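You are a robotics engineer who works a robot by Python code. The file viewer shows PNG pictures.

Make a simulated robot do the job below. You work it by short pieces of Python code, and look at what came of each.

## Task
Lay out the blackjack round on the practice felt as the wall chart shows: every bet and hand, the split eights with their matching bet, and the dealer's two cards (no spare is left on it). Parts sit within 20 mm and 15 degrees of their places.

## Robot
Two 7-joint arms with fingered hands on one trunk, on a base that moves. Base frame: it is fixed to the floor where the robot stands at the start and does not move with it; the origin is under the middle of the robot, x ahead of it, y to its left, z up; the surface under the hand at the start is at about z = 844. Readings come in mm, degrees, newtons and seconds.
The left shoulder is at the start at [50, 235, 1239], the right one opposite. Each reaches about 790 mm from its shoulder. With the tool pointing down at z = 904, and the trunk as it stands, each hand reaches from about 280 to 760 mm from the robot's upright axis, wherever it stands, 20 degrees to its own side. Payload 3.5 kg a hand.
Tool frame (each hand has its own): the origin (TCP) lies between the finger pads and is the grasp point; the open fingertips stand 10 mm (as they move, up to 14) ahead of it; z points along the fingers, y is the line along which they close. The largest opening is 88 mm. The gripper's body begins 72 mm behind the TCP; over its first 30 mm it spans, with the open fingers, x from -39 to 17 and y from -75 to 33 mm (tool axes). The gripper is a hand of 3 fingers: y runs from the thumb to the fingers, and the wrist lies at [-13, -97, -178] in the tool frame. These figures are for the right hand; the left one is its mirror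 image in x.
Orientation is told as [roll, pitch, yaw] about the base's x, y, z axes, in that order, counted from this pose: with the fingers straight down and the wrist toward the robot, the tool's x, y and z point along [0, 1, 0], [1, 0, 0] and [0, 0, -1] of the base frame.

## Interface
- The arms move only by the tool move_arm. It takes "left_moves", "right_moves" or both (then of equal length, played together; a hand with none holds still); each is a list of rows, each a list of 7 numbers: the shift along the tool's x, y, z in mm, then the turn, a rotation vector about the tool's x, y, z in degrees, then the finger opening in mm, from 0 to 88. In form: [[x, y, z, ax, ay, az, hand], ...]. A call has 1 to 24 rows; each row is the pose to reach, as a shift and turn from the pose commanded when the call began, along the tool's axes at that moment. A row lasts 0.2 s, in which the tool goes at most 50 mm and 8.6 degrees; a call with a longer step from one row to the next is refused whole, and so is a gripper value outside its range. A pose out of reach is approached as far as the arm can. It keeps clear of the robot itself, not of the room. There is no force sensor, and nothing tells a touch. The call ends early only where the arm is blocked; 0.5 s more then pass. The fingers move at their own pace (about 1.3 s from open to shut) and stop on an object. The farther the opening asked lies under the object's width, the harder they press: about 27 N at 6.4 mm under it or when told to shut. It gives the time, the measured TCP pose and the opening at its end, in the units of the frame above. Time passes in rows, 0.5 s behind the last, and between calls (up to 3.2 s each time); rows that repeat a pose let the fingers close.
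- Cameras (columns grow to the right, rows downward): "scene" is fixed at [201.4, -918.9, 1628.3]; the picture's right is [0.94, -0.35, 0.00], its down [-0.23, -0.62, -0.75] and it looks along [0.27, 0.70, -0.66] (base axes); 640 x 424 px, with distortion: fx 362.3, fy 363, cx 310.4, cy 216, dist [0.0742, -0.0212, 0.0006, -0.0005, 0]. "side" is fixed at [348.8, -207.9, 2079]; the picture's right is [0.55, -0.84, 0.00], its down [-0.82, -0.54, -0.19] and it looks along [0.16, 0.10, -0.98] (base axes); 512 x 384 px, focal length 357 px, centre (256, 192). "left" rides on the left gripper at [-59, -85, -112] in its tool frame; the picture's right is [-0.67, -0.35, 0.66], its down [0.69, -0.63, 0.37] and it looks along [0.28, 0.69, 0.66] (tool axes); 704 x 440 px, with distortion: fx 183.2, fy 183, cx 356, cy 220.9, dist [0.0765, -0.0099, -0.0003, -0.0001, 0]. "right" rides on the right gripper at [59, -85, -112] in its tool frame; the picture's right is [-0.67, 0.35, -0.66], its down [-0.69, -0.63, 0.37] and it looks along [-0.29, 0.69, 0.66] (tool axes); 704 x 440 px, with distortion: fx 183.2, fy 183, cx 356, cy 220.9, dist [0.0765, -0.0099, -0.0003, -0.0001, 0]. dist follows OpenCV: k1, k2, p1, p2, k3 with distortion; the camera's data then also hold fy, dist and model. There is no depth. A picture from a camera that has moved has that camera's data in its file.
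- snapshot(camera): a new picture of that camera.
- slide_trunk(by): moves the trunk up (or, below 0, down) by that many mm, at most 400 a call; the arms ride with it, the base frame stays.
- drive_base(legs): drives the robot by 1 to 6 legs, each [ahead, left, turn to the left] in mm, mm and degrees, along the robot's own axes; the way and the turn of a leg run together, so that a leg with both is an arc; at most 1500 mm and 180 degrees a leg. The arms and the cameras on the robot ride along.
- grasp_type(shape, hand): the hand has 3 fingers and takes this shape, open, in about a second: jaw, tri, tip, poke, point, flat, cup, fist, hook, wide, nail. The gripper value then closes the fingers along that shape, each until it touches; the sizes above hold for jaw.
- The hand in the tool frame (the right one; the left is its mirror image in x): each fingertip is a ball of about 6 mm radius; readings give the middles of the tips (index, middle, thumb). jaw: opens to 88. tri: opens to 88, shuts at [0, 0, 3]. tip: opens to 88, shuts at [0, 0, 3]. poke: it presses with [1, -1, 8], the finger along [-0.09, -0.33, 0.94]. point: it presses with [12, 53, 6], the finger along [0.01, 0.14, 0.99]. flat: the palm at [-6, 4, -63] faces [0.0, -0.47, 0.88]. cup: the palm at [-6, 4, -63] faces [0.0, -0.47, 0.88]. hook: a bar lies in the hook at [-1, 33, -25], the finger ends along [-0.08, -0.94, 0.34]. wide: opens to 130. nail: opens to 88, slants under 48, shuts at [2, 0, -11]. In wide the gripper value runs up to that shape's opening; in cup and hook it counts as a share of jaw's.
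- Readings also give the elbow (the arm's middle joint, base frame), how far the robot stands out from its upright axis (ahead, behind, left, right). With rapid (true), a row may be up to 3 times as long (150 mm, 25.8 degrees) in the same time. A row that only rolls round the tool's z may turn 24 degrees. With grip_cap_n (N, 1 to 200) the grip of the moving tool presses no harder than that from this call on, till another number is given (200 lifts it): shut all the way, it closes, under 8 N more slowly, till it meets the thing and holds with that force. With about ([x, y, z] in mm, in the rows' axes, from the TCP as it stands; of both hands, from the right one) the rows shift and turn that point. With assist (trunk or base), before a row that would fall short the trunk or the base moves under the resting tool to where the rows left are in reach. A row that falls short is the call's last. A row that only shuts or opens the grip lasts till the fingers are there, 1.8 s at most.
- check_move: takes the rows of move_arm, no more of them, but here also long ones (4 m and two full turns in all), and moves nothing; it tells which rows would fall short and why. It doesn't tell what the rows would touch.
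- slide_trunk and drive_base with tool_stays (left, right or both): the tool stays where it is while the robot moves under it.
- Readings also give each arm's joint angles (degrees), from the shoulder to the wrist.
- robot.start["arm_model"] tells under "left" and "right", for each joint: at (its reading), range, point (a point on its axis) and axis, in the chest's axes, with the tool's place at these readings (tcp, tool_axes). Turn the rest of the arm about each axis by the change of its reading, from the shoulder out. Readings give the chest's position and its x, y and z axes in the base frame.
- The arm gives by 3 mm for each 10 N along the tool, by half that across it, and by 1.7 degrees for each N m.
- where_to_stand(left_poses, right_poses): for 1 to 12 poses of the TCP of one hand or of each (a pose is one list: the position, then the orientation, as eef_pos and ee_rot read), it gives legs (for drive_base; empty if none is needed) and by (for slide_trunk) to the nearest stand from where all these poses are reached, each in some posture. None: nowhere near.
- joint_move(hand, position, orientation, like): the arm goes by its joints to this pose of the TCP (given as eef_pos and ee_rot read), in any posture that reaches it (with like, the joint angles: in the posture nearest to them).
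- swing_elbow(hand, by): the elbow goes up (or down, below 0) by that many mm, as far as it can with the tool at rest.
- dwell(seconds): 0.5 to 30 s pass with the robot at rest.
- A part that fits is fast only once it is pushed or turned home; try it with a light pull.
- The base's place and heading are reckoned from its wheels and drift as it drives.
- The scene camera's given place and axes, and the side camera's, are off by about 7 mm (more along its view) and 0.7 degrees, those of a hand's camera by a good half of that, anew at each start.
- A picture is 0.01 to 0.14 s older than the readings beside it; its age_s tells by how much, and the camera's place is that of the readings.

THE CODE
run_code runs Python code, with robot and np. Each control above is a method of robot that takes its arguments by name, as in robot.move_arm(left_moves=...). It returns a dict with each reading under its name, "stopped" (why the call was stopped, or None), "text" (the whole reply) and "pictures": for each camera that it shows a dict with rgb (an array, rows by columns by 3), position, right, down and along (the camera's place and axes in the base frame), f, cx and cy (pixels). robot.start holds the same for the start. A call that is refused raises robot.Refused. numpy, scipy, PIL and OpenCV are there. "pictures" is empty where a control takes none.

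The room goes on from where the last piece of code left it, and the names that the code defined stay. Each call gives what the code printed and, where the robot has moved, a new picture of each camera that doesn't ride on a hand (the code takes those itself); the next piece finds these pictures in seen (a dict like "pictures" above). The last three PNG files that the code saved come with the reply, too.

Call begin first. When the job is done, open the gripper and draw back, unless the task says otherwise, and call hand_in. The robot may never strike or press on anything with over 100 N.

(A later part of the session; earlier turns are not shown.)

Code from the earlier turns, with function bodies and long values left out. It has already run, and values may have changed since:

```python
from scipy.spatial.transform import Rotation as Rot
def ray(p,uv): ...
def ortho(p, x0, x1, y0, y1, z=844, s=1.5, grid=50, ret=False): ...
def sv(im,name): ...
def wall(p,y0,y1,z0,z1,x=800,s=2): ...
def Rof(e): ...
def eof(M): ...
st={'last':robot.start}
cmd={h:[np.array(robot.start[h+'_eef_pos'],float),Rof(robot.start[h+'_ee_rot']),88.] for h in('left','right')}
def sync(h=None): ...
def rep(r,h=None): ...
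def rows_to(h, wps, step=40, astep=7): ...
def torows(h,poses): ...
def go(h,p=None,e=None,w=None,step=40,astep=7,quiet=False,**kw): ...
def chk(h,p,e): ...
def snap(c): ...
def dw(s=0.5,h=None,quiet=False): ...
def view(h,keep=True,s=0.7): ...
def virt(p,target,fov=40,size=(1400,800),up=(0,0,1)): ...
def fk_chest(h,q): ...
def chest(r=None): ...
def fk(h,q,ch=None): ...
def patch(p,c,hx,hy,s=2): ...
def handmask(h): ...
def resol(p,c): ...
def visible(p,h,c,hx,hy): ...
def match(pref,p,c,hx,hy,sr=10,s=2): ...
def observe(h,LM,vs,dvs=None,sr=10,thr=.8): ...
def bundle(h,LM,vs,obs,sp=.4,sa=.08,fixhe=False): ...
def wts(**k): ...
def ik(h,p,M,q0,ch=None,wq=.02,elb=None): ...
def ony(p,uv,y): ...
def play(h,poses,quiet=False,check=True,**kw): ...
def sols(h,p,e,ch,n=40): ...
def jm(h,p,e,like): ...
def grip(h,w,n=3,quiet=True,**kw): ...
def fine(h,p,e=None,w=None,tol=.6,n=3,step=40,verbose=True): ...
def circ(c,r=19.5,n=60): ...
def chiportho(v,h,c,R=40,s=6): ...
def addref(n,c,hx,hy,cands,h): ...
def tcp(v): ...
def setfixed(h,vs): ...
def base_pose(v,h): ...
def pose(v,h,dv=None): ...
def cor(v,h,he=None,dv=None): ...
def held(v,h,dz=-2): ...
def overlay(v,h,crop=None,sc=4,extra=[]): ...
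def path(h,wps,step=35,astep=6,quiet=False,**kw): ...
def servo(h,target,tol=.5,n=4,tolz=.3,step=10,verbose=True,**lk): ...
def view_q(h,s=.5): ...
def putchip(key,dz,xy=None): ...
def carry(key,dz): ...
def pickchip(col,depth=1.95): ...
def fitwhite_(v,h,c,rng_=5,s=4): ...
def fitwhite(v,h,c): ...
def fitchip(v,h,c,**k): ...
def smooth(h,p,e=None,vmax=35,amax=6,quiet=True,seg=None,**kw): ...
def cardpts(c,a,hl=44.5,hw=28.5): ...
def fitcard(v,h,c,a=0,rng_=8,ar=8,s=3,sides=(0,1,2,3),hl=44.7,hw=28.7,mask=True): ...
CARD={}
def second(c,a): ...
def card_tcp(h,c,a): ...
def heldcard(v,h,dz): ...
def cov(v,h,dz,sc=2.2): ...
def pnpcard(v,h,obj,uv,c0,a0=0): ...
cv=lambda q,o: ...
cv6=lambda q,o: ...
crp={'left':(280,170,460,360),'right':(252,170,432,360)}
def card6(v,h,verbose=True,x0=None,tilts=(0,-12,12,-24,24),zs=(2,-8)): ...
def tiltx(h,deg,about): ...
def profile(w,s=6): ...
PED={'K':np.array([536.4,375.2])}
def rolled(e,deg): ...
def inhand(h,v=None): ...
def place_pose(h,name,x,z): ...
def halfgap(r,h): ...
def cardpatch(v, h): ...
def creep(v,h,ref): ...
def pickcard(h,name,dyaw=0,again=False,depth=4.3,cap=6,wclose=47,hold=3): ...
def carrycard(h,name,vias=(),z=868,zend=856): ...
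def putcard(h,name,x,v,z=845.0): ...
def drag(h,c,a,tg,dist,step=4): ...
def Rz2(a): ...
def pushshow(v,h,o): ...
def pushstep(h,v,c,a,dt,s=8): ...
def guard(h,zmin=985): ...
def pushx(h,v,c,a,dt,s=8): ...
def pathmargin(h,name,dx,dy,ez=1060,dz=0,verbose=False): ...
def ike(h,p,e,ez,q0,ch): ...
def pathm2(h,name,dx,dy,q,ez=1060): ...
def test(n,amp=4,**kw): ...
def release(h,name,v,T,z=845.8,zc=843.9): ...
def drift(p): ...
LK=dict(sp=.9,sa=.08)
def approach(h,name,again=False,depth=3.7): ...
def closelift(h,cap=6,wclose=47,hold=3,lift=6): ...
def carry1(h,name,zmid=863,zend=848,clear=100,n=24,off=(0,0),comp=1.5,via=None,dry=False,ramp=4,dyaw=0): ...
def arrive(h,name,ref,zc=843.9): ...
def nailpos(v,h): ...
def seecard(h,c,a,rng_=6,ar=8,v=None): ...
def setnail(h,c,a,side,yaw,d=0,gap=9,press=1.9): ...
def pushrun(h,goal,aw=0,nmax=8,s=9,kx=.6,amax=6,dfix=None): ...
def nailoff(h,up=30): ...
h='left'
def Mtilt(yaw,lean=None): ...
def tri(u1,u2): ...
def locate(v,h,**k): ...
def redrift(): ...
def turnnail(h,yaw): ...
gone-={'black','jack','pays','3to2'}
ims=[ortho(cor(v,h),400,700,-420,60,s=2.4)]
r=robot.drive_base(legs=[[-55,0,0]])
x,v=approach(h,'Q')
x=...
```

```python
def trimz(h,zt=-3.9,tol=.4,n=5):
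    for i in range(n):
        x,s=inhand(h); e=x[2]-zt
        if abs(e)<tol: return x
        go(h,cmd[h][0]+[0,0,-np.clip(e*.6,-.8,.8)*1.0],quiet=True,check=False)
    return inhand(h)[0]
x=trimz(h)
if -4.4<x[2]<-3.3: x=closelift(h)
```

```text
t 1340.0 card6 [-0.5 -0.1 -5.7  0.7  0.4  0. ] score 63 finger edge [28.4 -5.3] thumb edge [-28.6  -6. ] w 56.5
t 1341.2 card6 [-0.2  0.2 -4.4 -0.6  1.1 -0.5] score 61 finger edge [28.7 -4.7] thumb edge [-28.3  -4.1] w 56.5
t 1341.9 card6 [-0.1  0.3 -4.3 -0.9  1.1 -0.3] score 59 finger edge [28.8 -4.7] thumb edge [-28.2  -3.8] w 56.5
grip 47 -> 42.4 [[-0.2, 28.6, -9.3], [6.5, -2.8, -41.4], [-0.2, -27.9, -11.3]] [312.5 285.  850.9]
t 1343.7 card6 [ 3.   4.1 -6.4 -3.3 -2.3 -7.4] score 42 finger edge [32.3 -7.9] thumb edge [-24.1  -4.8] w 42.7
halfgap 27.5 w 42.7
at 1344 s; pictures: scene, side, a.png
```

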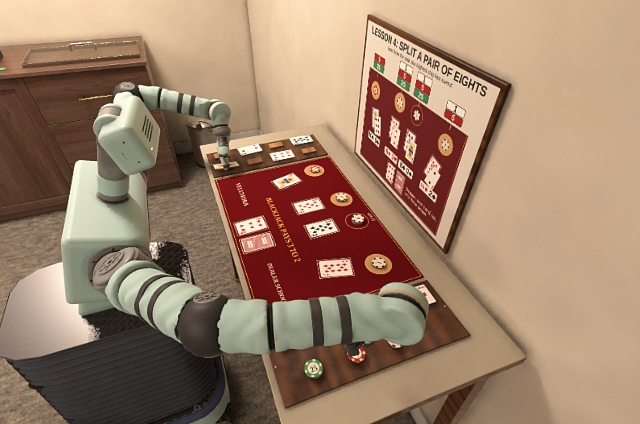

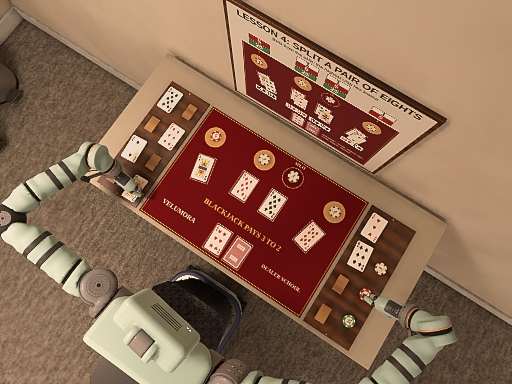

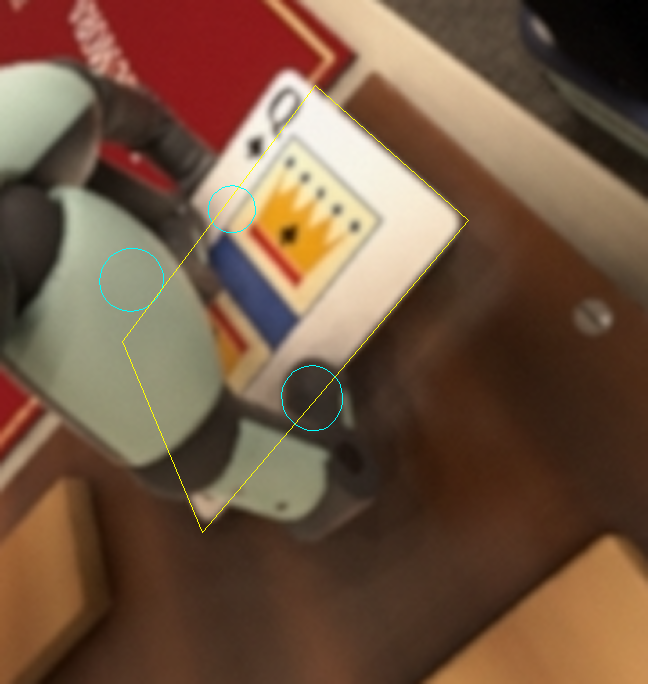

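```python
v=st['v']; x,E,s=card6(v,h,x0=[3,4,-8,-15,0,-7],tilts=(0,-12,-24,-36),zs=(-6,-10,-14))
sv(overlay(v,h,crop=(270,150,470,370),sc=4,extra=[E]),'a.png')
```

```text
t 1343.7 card6 [  2.6   3.4 -12.2 -14.6  -3.   -7.3] score 55 finger edge [ 30.8 -19.3] thumb edge [-24.   -5.2] w 42.7
at 1344 s; pictures: a.png
```

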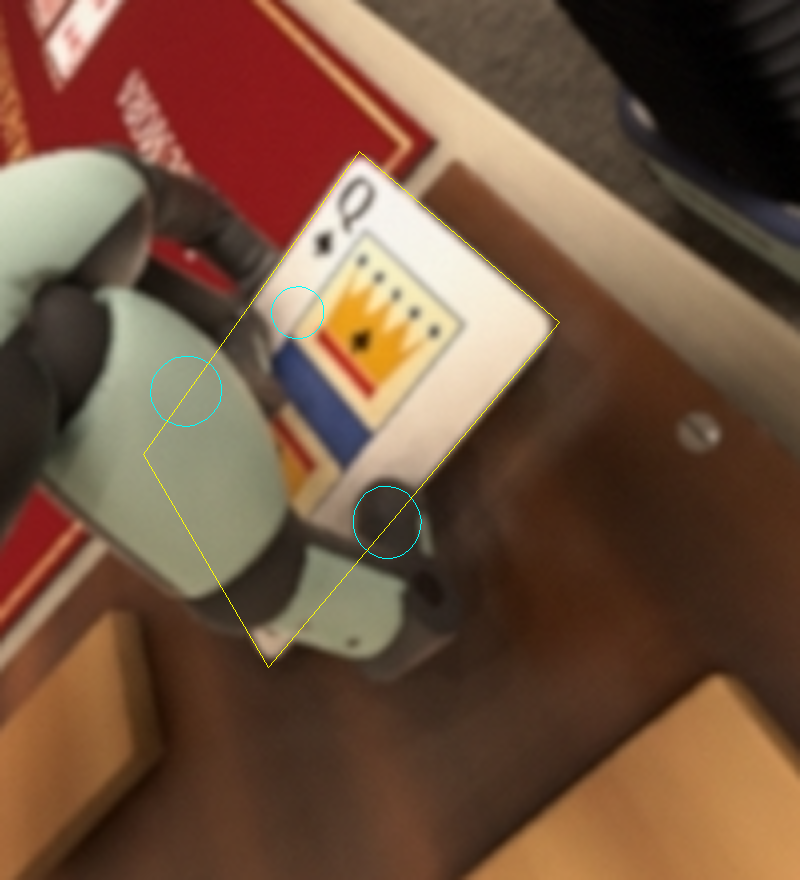

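```python
grip(h,56.5,n=3,grip_cap_n=20)
v=view_q(h); x,E,s=card6(v,h,x0=[3,2,-6,-5,0,-7],tilts=(0,-12),zs=(-4,-10)); ims=[overlay(v,h,crop=(270,150,470,370),sc=3,extra=[E])]
if x[3]<-4:
    go(h,cmd[h][0]+cmd[h][1]@[0,4,0],step=2,quiet=True,check=False)
    v=view_q(h); x,E,s=card6(v,h,x0=[3,0,-6,-5,0,-7],tilts=(0,-12),zs=(-4,-10)); ims.append(overlay(v,h,crop=(270,150,470,370),sc=3,extra=[E]))
sv(np.hstack(ims),'a.png')
```

```text
grip 56.5 -> 56.1 [[-1.3, 33.8, -5.8], [7.0, -3.7, -40.2], [0.3, -34.5, -7.0]] [312.5 285.  850.9]
t 1345.4 card6 [  2.7  -3.4  -8.5 -15.    1.3  -6.9] score 60 finger edge [ 23.9 -15.9] thumb edge [-30.7  -1.1] w 56.1
t 1346.6 card6 [ 3.8 -0.4 -7.2 -6.1 -0.2 -7.4] score 45 finger edge [ 27.7 -10.2] thumb edge [-28.5  -4.2] w 56.2
at 1347 s; pictures: scene, side, a.png
```

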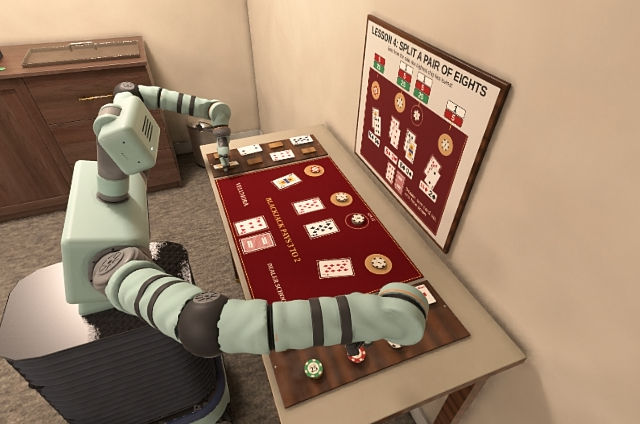

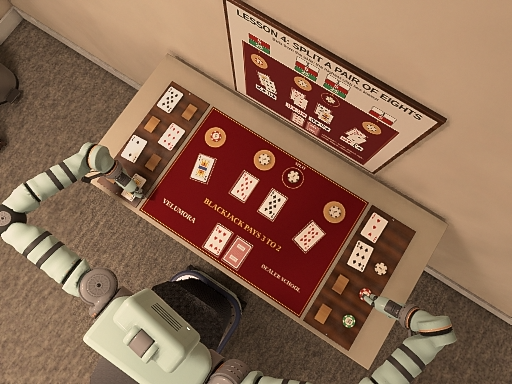

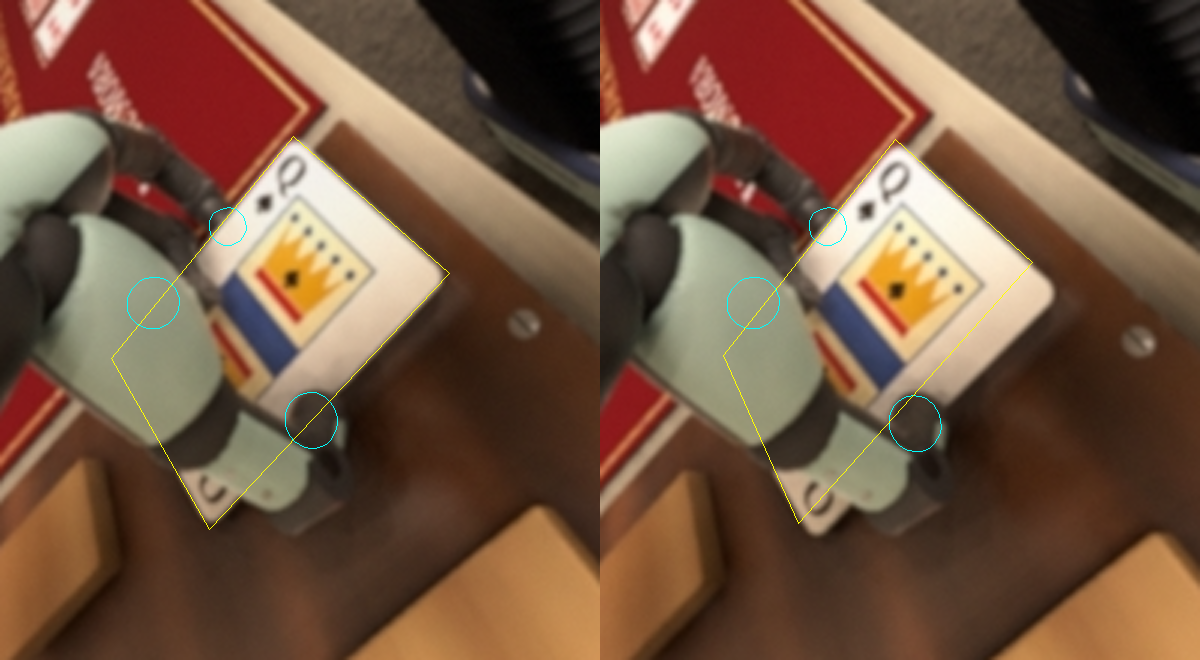

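```python
go(h,cmd[h][0]+[0,0,9],step=1.5,quiet=True,check=False); go(h,cmd[h][0]+[0,0,12],step=4,quiet=True,check=False)
v=view_q(h); locate(v,h,**LK); o=fitcard(v,h,CARD['Q'][0]+[0,3,0],CARD['Q'][1]+5,rng_=8,ar=10); print(o,CARD['Q'],v['tips'].tolist()); pushshow(v,h,o)
```

```text
locate [310.  283.  872.5] dv [-2.93  0.46  0.92  0.   -0.02  0.29] sd [0.96 0.43 0.59] rms 0.01 1
(array([313.16732969, 286.49478528, 855.3       ]), np.float64(0.31210067488916005), np.float64(57.642608642578125)) (array([309.31184968, 287.33919008, 855.3       ]), np.float64(-4.6612984970514635)) [[-1.3, 33.8, -5.8], [7.0, -3.7, -40.2], [0.5, -34.9, -5.8]]
at 1350 s; pictures: scene, side, b.png
```

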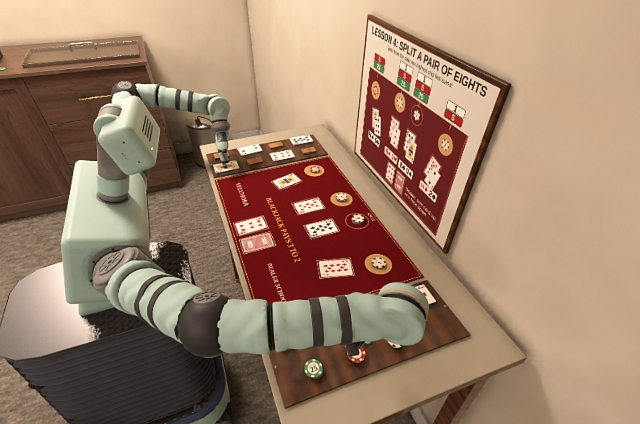

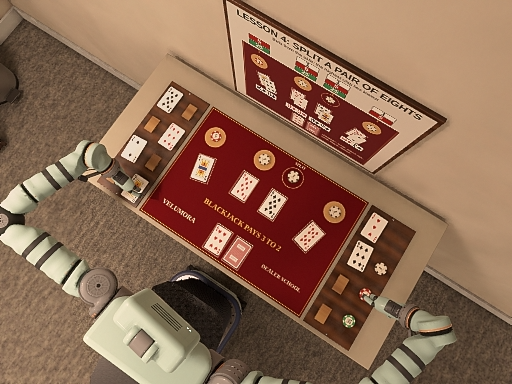

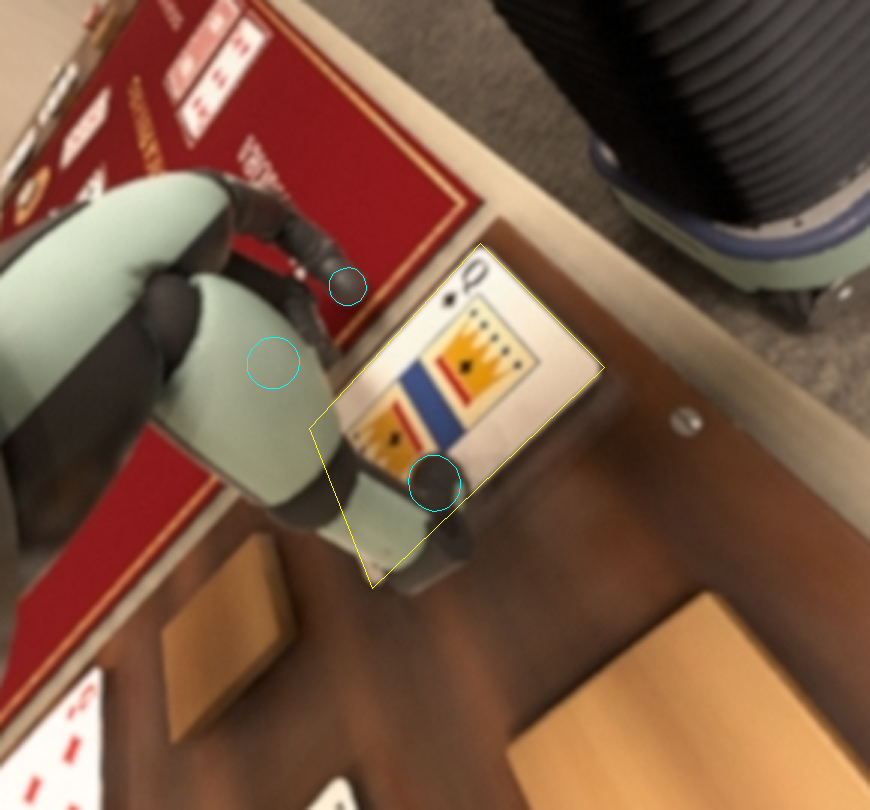

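```python
CARD['Q']=(o[0],o[1])
x,v=approach(h,'Q',again=True,depth=3.2)
x=trimz(h,zt=-3.2,tol=.35)
if -3.7<x[2]<-2.7 and abs(x[1])<1.5: x=closelift(h)
```

```text
locate [315.7 286.7 872.5] dv [-3.2   1.38  0.3   0.03 -0.02  0.27] sd [0.33 0.27 0.28] rms 0.08 3
card (array([312.54876697, 286.52363546, 855.3       ]), np.float64(-0.6722081493016894), np.float64(66.56532287597656)) 56.7 [[-1.3, 33.8, -5.8], [7.0, -3.7, -40.2], [0.5, -34.9, -5.8]]
  servo [310.5  283.87 851.57] err [1.85 2.16 0.53] cmd [313.5 284.7 850.4]
  servo [313.63 287.11 851.91] err [-1.29 -1.09  0.19] cmd [315.3 286.9 851. ]
  servo [313.35 285.33 851.71] err [-1.01  0.7   0.39] cmd [314.3 286.  851.1]
t 1356.0 card6 [-0.4 -0.1 -3.   0.6  0.8 -1.6] score 58 finger edge [28.4 -2.7] thumb edge [-28.6  -3.3] w 56.7
t 1356.5 card6 [-0.2 -0.1 -3.   0.7  0.2 -1.1] score 58 finger edge [28.4 -2.7] thumb edge [-28.6  -3.4] w 56.7
grip 47 -> 49.7 [[-1.1, 28.2, -8.9], [6.6, -3.4, -45.2], [0.0, -30.3, -10.8]] [315.5 285.2 852.6]
t 1358.3 card6 [-0.5 -0.  -4.6  1.5 -1.9 -2.1] score 51 finger edge [28.5 -3.8] thumb edge [-28.5  -5.3] w 49.7
halfgap 29.25 w 49.7
t 1360.1 card6 [-0.4  0.9 -5.5  1.3 -1.9 -3.3] score 58 finger edge [29.4 -4.9] thumb edge [-27.5  -6.2] w 46.4
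lifted [313.11233343 286.96689537 858.27965011]
  t 1360.1 creep mm (centre, end, thumb side, finger side) [[-0.91, 1.8], [-0.63, 2.93], [-0.66, 1.77], [-1.01, 2.39]] cc 0.991 w 46.4 [[0.1, 29.7, -11.4], [0.1, -28.5, -10.5]]
at 1360 s; pictures: scene, side, a.png
```

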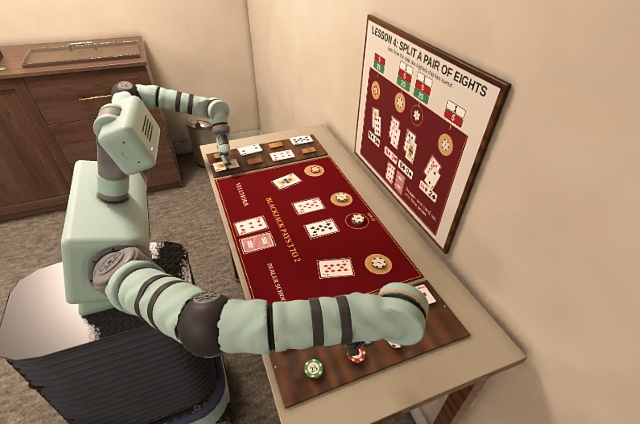

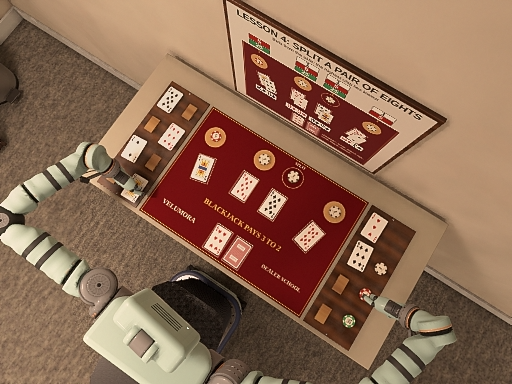

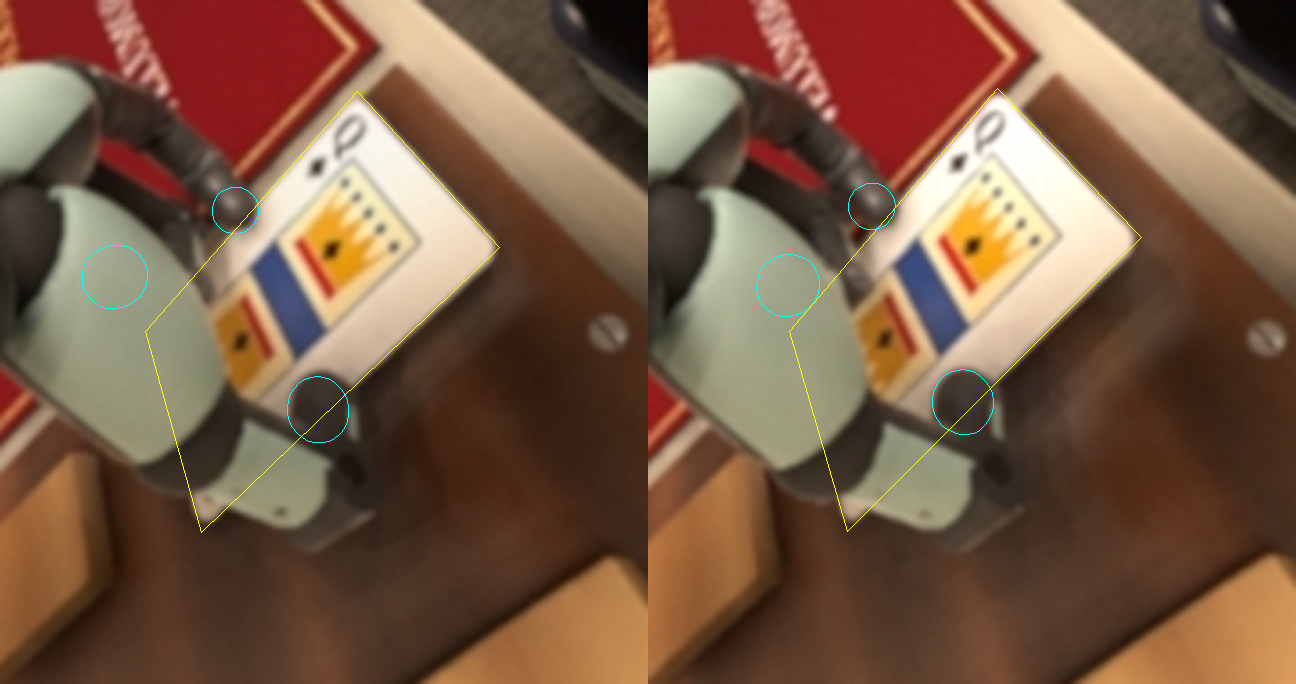

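```python
st['holding']=True
ref=cardpatch(st['v'],h)
grip(h,43,n=3,grip_cap_n=3)
v=view_q(h); creep(v,h,ref); x,s=inhand(h,v); ims=[overlay(v,h,crop=crp[h],sc=3.6,extra=[st['E']])]
ref=cardpatch(v,h); P0=cmd[h][0].copy()
ps=[(P0+[4*np.sin(2*np.pi*i/8),0,1-np.cos(2*np.pi*i/8)],cmd[h][1],cmd[h][2]) for i in range(1,17)]
r=play(h,ps,quiet=True); print(r['time_s'],r['left_width'],r['left_fingertips'])
v=view_q(h); creep(v,h,ref); x,s=inhand(h,v); ims.append(overlay(v,h,crop=crp[h],sc=3.6,extra=[st['E']])); sv(np.hstack(ims),'a.png')
```

```text
grip 43 -> 45.8 [[0.1, 29.7, -11.4], [6.8, -2.9, -44.0], [-0.7, -28.1, -10.9]] [315.5 286.  856.7]
  t 1361.4 creep mm (centre, end, thumb side, finger side) [[0.23, 1.13], [0.36, 1.84], [0.78, 1.18], [-0.24, 1.42]] cc 0.987 w 45.8 [[0.1, 29.7, -11.4], [-0.7, -28.1, -10.9]]
t 1361.4 card6 [-0.7  1.5 -6.   1.3 -2.1 -4.5] score 55 finger edge [29.9 -5.3] thumb edge [-26.9  -6.7] w 45.8
1364.8 44.6 [[0.6, 29.1, -10.9], [6.8, -2.9, -44.0], [-0.7, -28.1, -10.9]]
  t 1365.3 creep mm (centre, end, thumb side, finger side) [[-0.51, 1.32], [-0.51, 1.91], [-0.32, 0.78], [-0.7, 2.14]] cc 0.989 w 44.2 [[0.6, 29.1, -10.9], [-0.7, -28.1, -10.9]]
t 1365.3 card6 [-0.1  2.6 -2.2  5.9  0.1 -5.7] score 43 finger edge [30.8  0.7] thumb edge [-25.6  -5.1] w 44.2
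at 1365 s; pictures: scene, side, a.png
```

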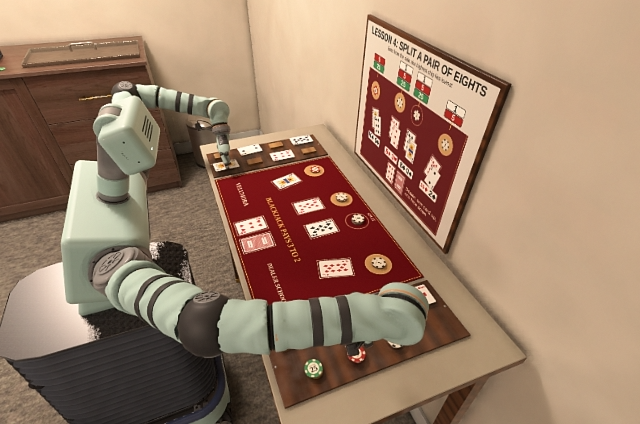

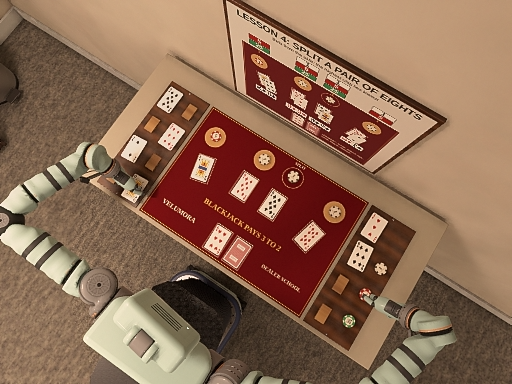

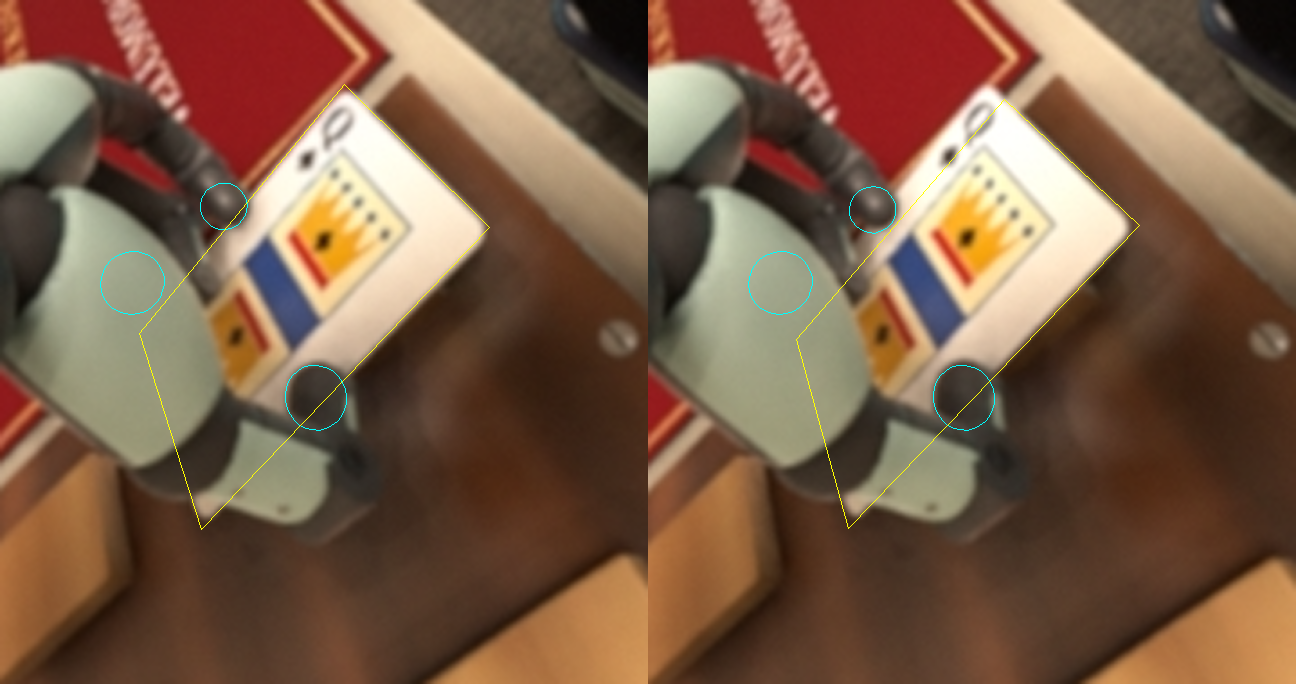

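```python
for i in range(4):
    ref=cardpatch(v,h); dw(2,quiet=True); v=view_q(h); creep(v,h,ref)
x,E,s=card6(v,h,x0=[0,2,-6,0,0,-5],tilts=(0,-6),zs=(-6,-9)); sv(overlay(v,h,crop=crp[h],sc=5,extra=[E]),'a.png')
```

```text
t 1367.8 creep mm (centre, end, thumb side, finger side) [[-0.0, 1.59], [1.16, -4.09], [-0.16, 0.88], [0.73, -0.52]] cc 0.982 w 41.0 [[0.6, 26.0, -10.4], [-0.9, -27.2, -11.7]]
  t 1370.3 creep mm (centre, end, thumb side, finger side) [[0.02, 0.04], [-0.01, 0.05], [0.01, 0.05], [0.02, 0.04]] cc 0.999 w 41.0 [[0.6, 26.0, -10.4], [-0.9, -27.2, -11.7]]
  t 1372.8 creep mm (centre, end, thumb side, finger side) [[-0.01, 0.0], [0.01, -0.01], [-0.01, 0.0], [-0.0, -0.0]] cc 1.0 w 41.0 [[0.6, 26.0, -10.4], [-0.9, -27.2, -11.7]]
  t 1375.4 creep mm (centre, end, thumb side, finger side) [[0.0, -0.0], [-0.03, 0.01], [0.01, -0.01], [-0.02, 0.0]] cc 0.995 w 41.0 [[0.6, 26.0, -10.4], [-0.9, -27.2, -11.7]]
t 1375.4 card6 [-0.4  4.2 -7.2 -1.8  9.6 -4.4] score 50 finger edge [32.6 -8.3] thumb edge [-24.2  -6.2] w 41.0
at 1375 s; pictures: scene, side, a.png
```

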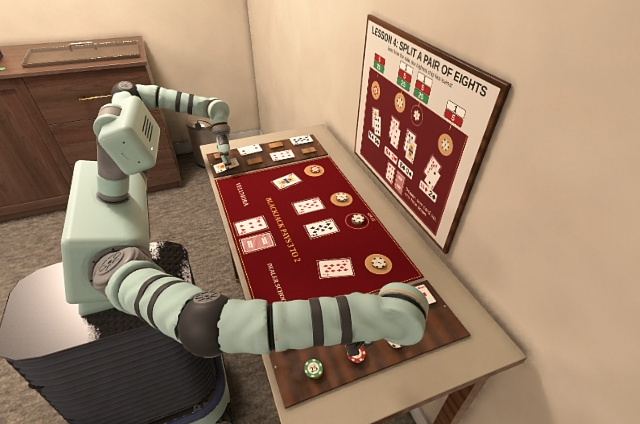

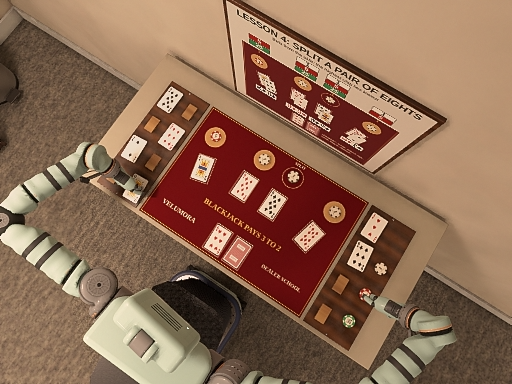

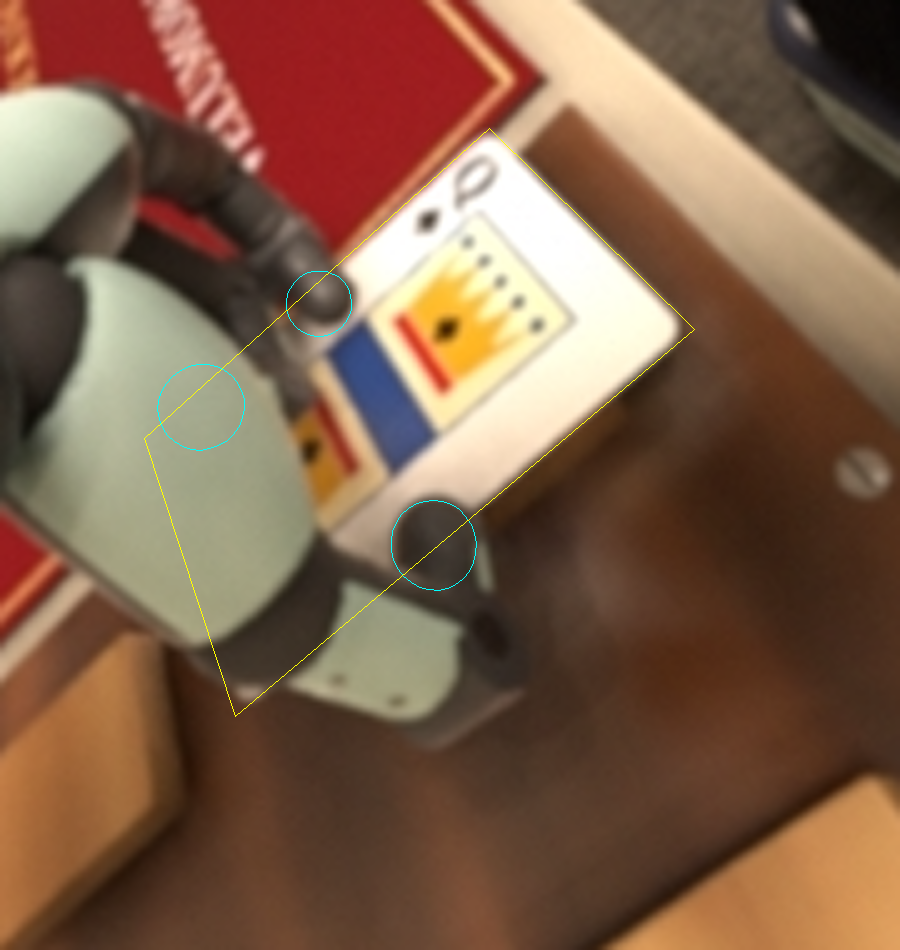

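```python
go(h,cmd[h][0]+cmd[h][1]@[0,-2,0]+[0,0,-7.5],step=1.5,quiet=True,check=False)
v=view_q(h); print(locate(v,h,**LK)); x,E,s=card6(v,h,x0=[0,4,-6,0,3,-5],tilts=(0,-6),zs=(-4,-8)); ims=[overlay(v,h,crop=crp[h],sc=3.6,extra=[E])]
grip(h,56.5,n=3); st['holding']=False
v=view_q(h); x,E,s=card6(v,h,x0=[0,2,-6,0,0,-5],tilts=(0,-10,10),zs=(-4,-8)); ims.append(overlay(v,h,crop=crp[h],sc=3.6,extra=[E])); sv(np.hstack(ims),'a.png')
```

```text
locate [313.2 287.4 851.1] dv [-1.84  0.51 -0.2   0.01 -0.    0.31] sd [0.46 0.9  0.49] rms 0.03 1
[313.2136132  287.41910697 851.14158751]
t 1377.4 card6 [-0.6  4.1 -7.3 -0.9  3.6 -4.1] score 53 finger edge [32.5 -7.8] thumb edge [-24.4  -6.8] w 41.0
grip 56.5 -> 57.1 [[0.4, 34.7, -4.6], [6.7, -2.6, -38.7], [-0.7, -35.0, -5.8]] [315.4 287.7 851. ]
t 1379.4 card6 [  0.9   8.5 -12.3   8.8   1.    1.5] score 57 finger edge [36.7 -7.9] thumb edge [-19.7 -16.7] w 56.9
at 1379 s; pictures: scene, side, a.png
```

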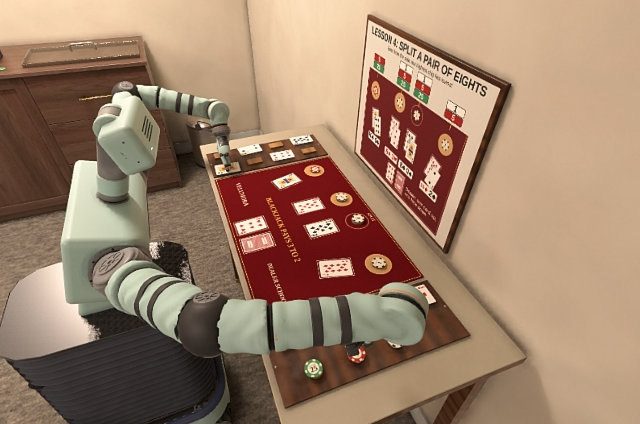

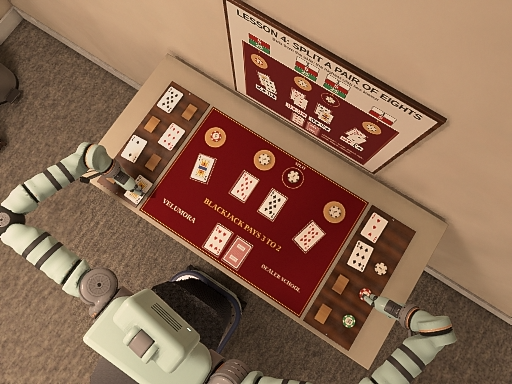

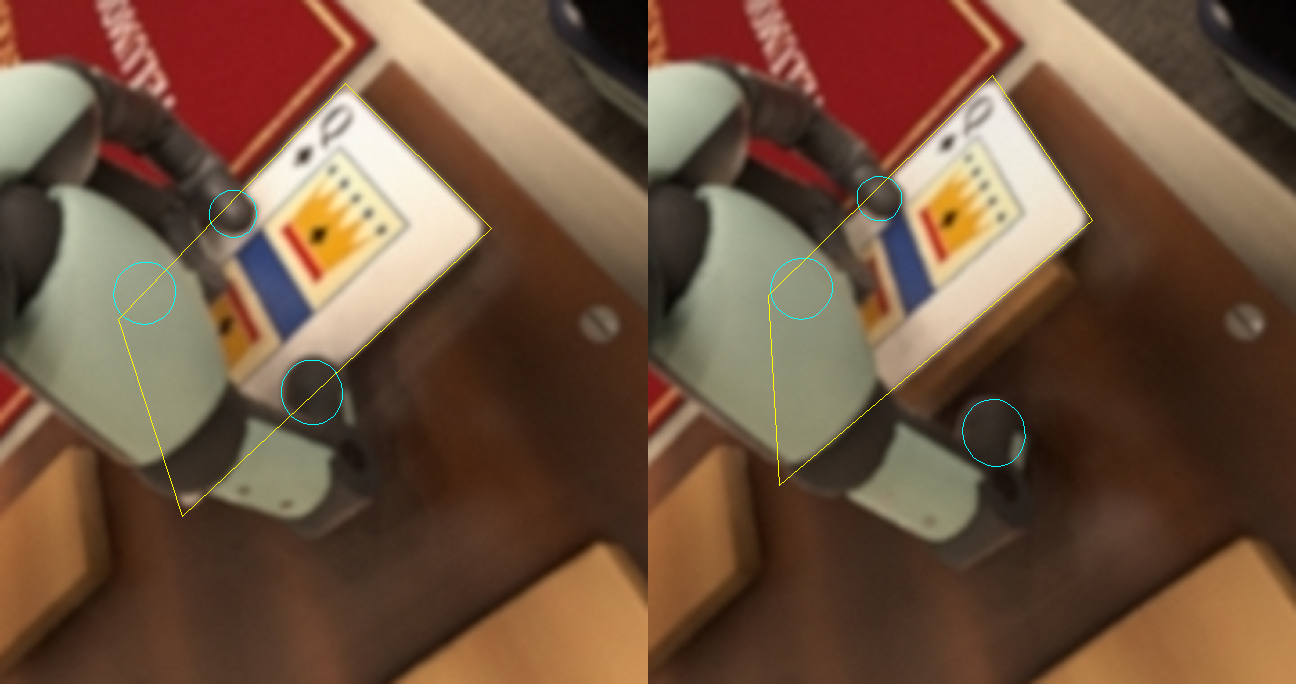

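```python
print(PED)
ims=[]; xx=x
for i in range(2):
    go(h,cmd[h][0]+[0,0,2],step=1,quiet=True,check=False)
    v=view_q(h); T=locate(v,h,verbose=False,**LK); xx,E,s=card6(v,h,x0=[1,11,-6,9,0,1],tilts=(0,10,20),zs=(-2,-8)); ims.append(overlay(v,h,crop=crp[h],sc=3.6,extra=[E])); print(T,np.round(E.mean(0),1))
sv(np.hstack(ims),'a.png')
```

```text
{'K': array([536.4, 375.2])}
t 1380.5 card6 [ 1.7 14.9 -2.2  2.4 -1.1  1.3] score 58 finger edge [43.4 -1. ] thumb edge [-13.5  -3.3] w 56.8
[313.56805352 288.06249092 852.36884922] [315.1 273.1 854.6]
t 1382.1 card6 [ 2.3 18.7  4.5 -3.2 -1.3  2.2] score 59 finger edge [47.2  2.9] thumb edge [-9.7  6.1] w 57.1
[312.78453302 288.42825268 854.39171825] [315.  269.7 850. ]
at 1382 s; pictures: scene, side, a.png
```

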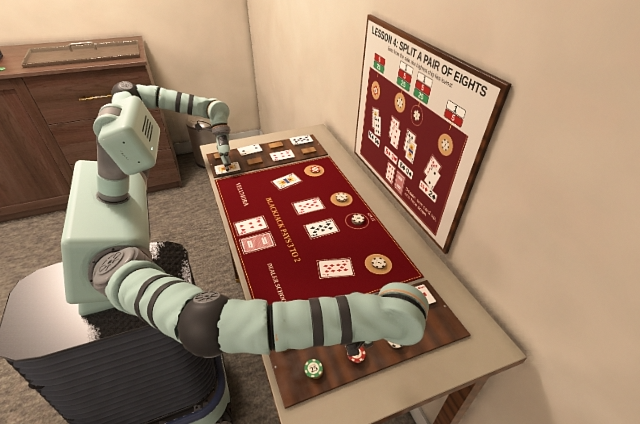

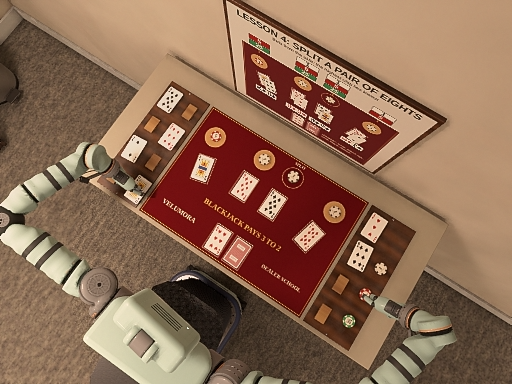

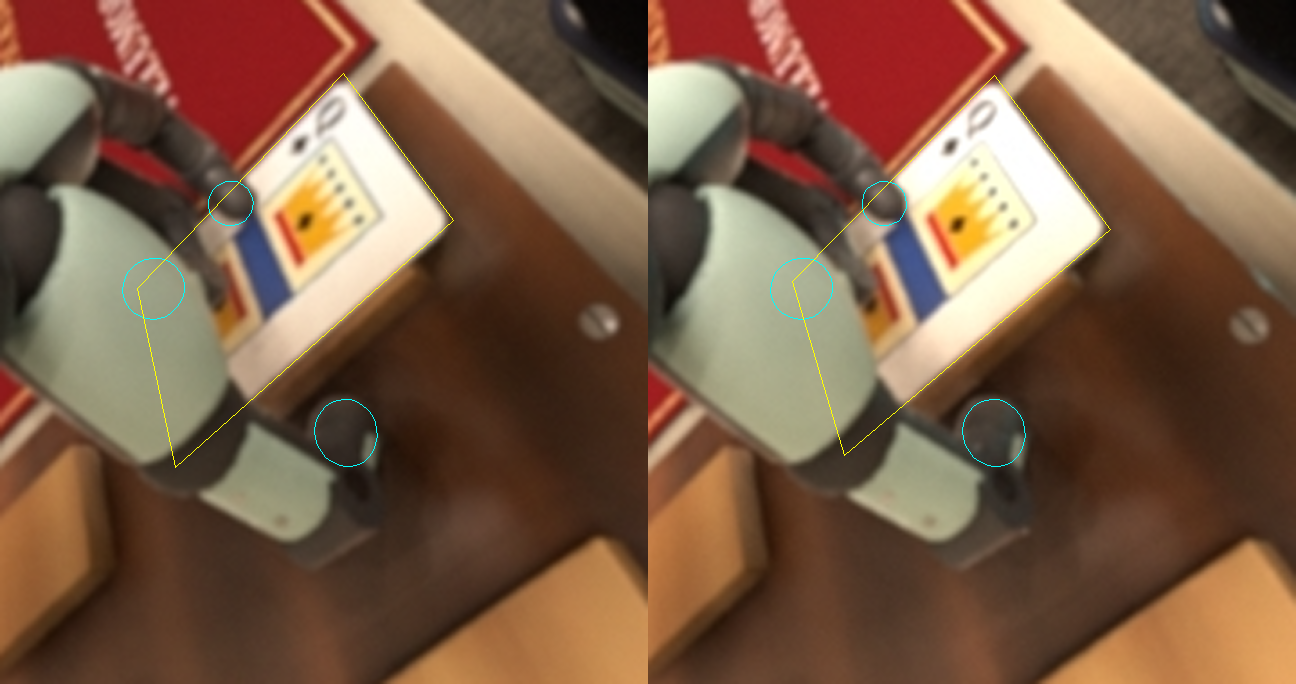

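```python
go(h,cmd[h][0]+[0,0,6],step=1.5,quiet=True,check=False); go(h,cmd[h][0]+[0,0,12],step=4,quiet=True,check=False)
v=view_q(h); locate(v,h,**LK); o=fitcard(v,h,np.array([314.5,273,855.3]),-2,rng_=6,ar=6); print(o,v['tips'].tolist())
sv(np.hstack([overlay(v,h,crop=(270,150,470,350),sc=4,extra=[cardpts(o[0],o[1])]),ortho(cor(v,h),250,383.4,220,353.4,z=855,s=6,grid=20)[:800]]),'b.png')
```

```text
locate [313.3 289.1 873.7] dv [-2.95  2.1   0.44  0.05 -0.04  0.26] sd [0.36 0.29 0.32] rms 0.09 3
(array([315.16385832, 275.45143843, 855.3       ]), np.float64(0.17648474598216174), np.float64(61.16587448120117)) [[0.4, 34.0, -5.3], [6.7, -2.6, -38.7], [-0.7, -35.0, -5.8]]
at 1385 s; pictures: scene, side, b.png
```

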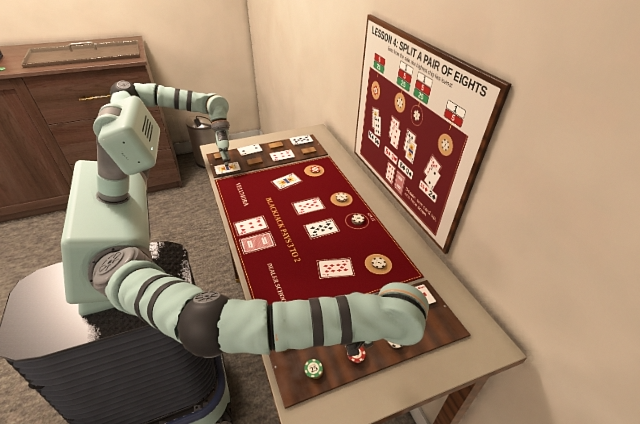

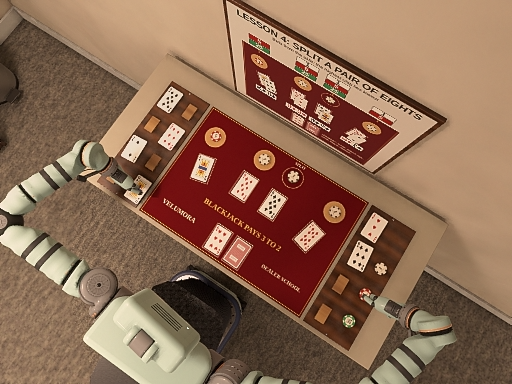

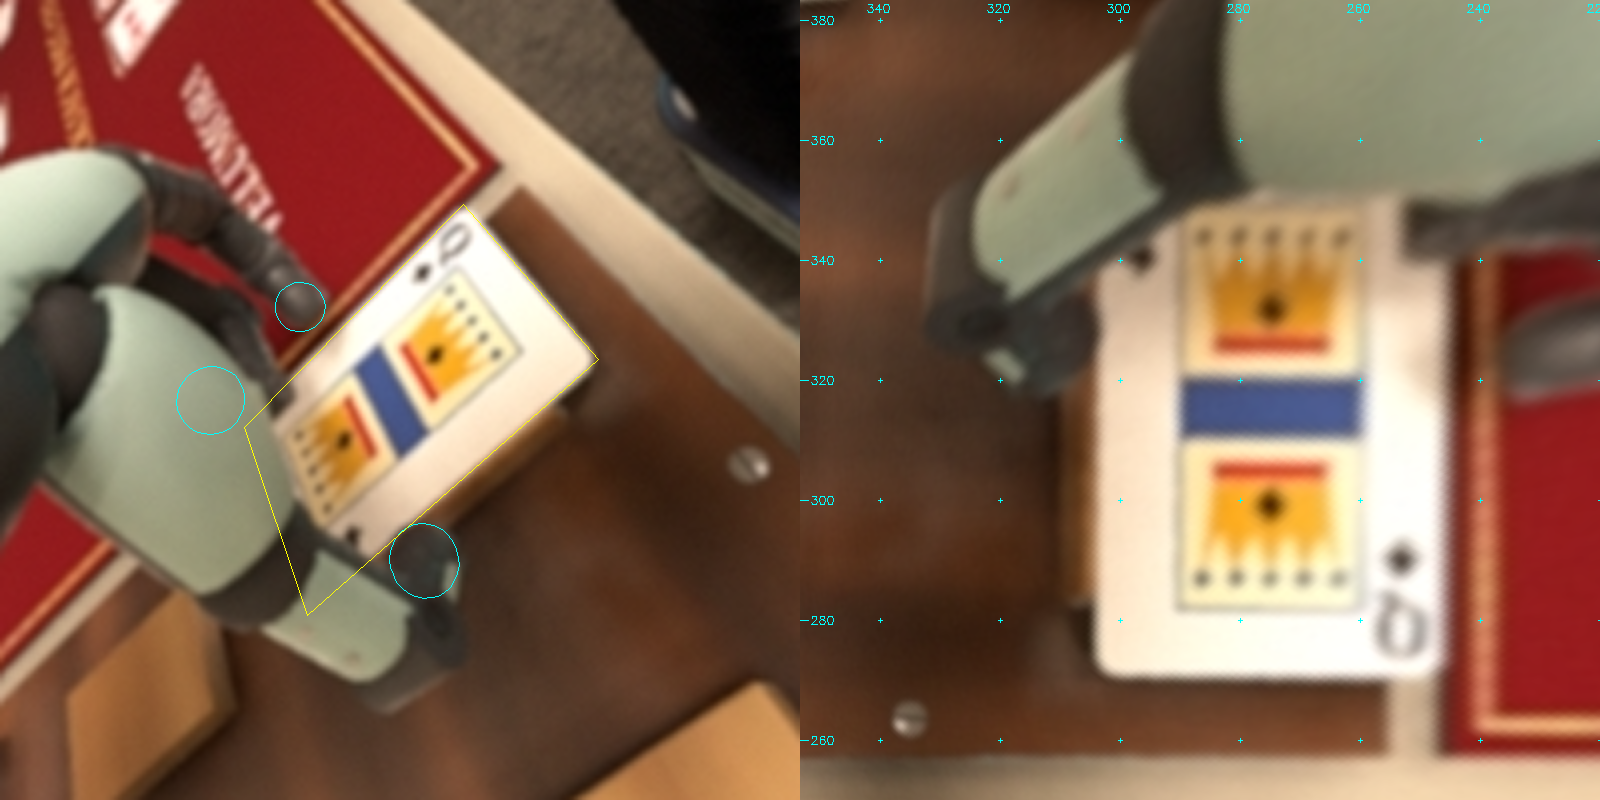

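```python
CARD['Q']=(o[0],o[1])
M=Rof([0,0,-90])@Rot.from_euler('x',10,degrees=True).as_matrix(); tip=np.array([.2,33.9,-5.5])
B=np.array([315.2,236,855.]); print('thumb then',B+M@(np.array([0,-34.8,-6.6])-tip))
smooth(h,cmd[h][0]+(B+[0,0,18]-M@tip)-pose(v,h)[0],M,vmax=10)
v=servo(h,B+[0,0,12]-M@tip,tol=1.5,tolz=1,n=1,**LK)
go(h,cmd[h][0]+(B-M@tip)-pose(v,h)[0],step=3,quiet=True)
v=servo(h,B-M@tip,tol=1.5,tolz=.6,n=2,**LK)
for d in (8,7):
    go(h,cmd[h][0]+[0,d,0],step=2,quiet=True,check=False)
    v=view_q(h); locate(v,h,**LK); o=fitcard(v,h,o[0]+[0,4,0],o[1],rng_=6,ar=6); print(o)
sv(overlay(v,h,crop=(270,150,470,350),sc=4,extra=[cardpts(o[0],o[1])]),'b.png')
```

```text
thumb then [315.         303.46527964 868.01291833]
  servo [313.99 269.83 872.94] err [ 1.01  0.51 -5.47] cmd [316.  269.2 871.4]
  servo [314.87 269.43 867.66] err [ 0.13  0.91 -0.18] cmd [317.1 269.7 866. ]
  servo [315.78 271.85 855.18] err [-0.78 -1.51  0.29] cmd [317.2 270.6 853.8]
  servo [315.18 270.37 854.83] err [-0.18 -0.03  0.64] cmd [316.4 269.1 854.1]
  servo [314.79 269.62 855.44] err [0.21 0.72 0.03] cmd [316.3 269.1 854.6]
locate [315.2 277.3 855.8] dv [-2.14  1.22  0.87  0.05 -0.08  0.27] sd [0.32 0.27 0.33] rms 0.05 2
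(array([315.35257345, 277.01018197, 855.3       ]), np.float64(-0.5372476319683368), np.float64(45.49830627441406))
locate [314.9 284.4 854.8] dv [-3.22  0.23  0.08 -0.   -0.    0.29] sd [0.39 0.78 0.5 ] rms 0.01 1
(array([315.36779609, 284.52122292, 855.3       ]), np.float64(-1.3229355329905248), np.float64(51.389427185058594))
at 1395 s; pictures: scene, side, b.png
```

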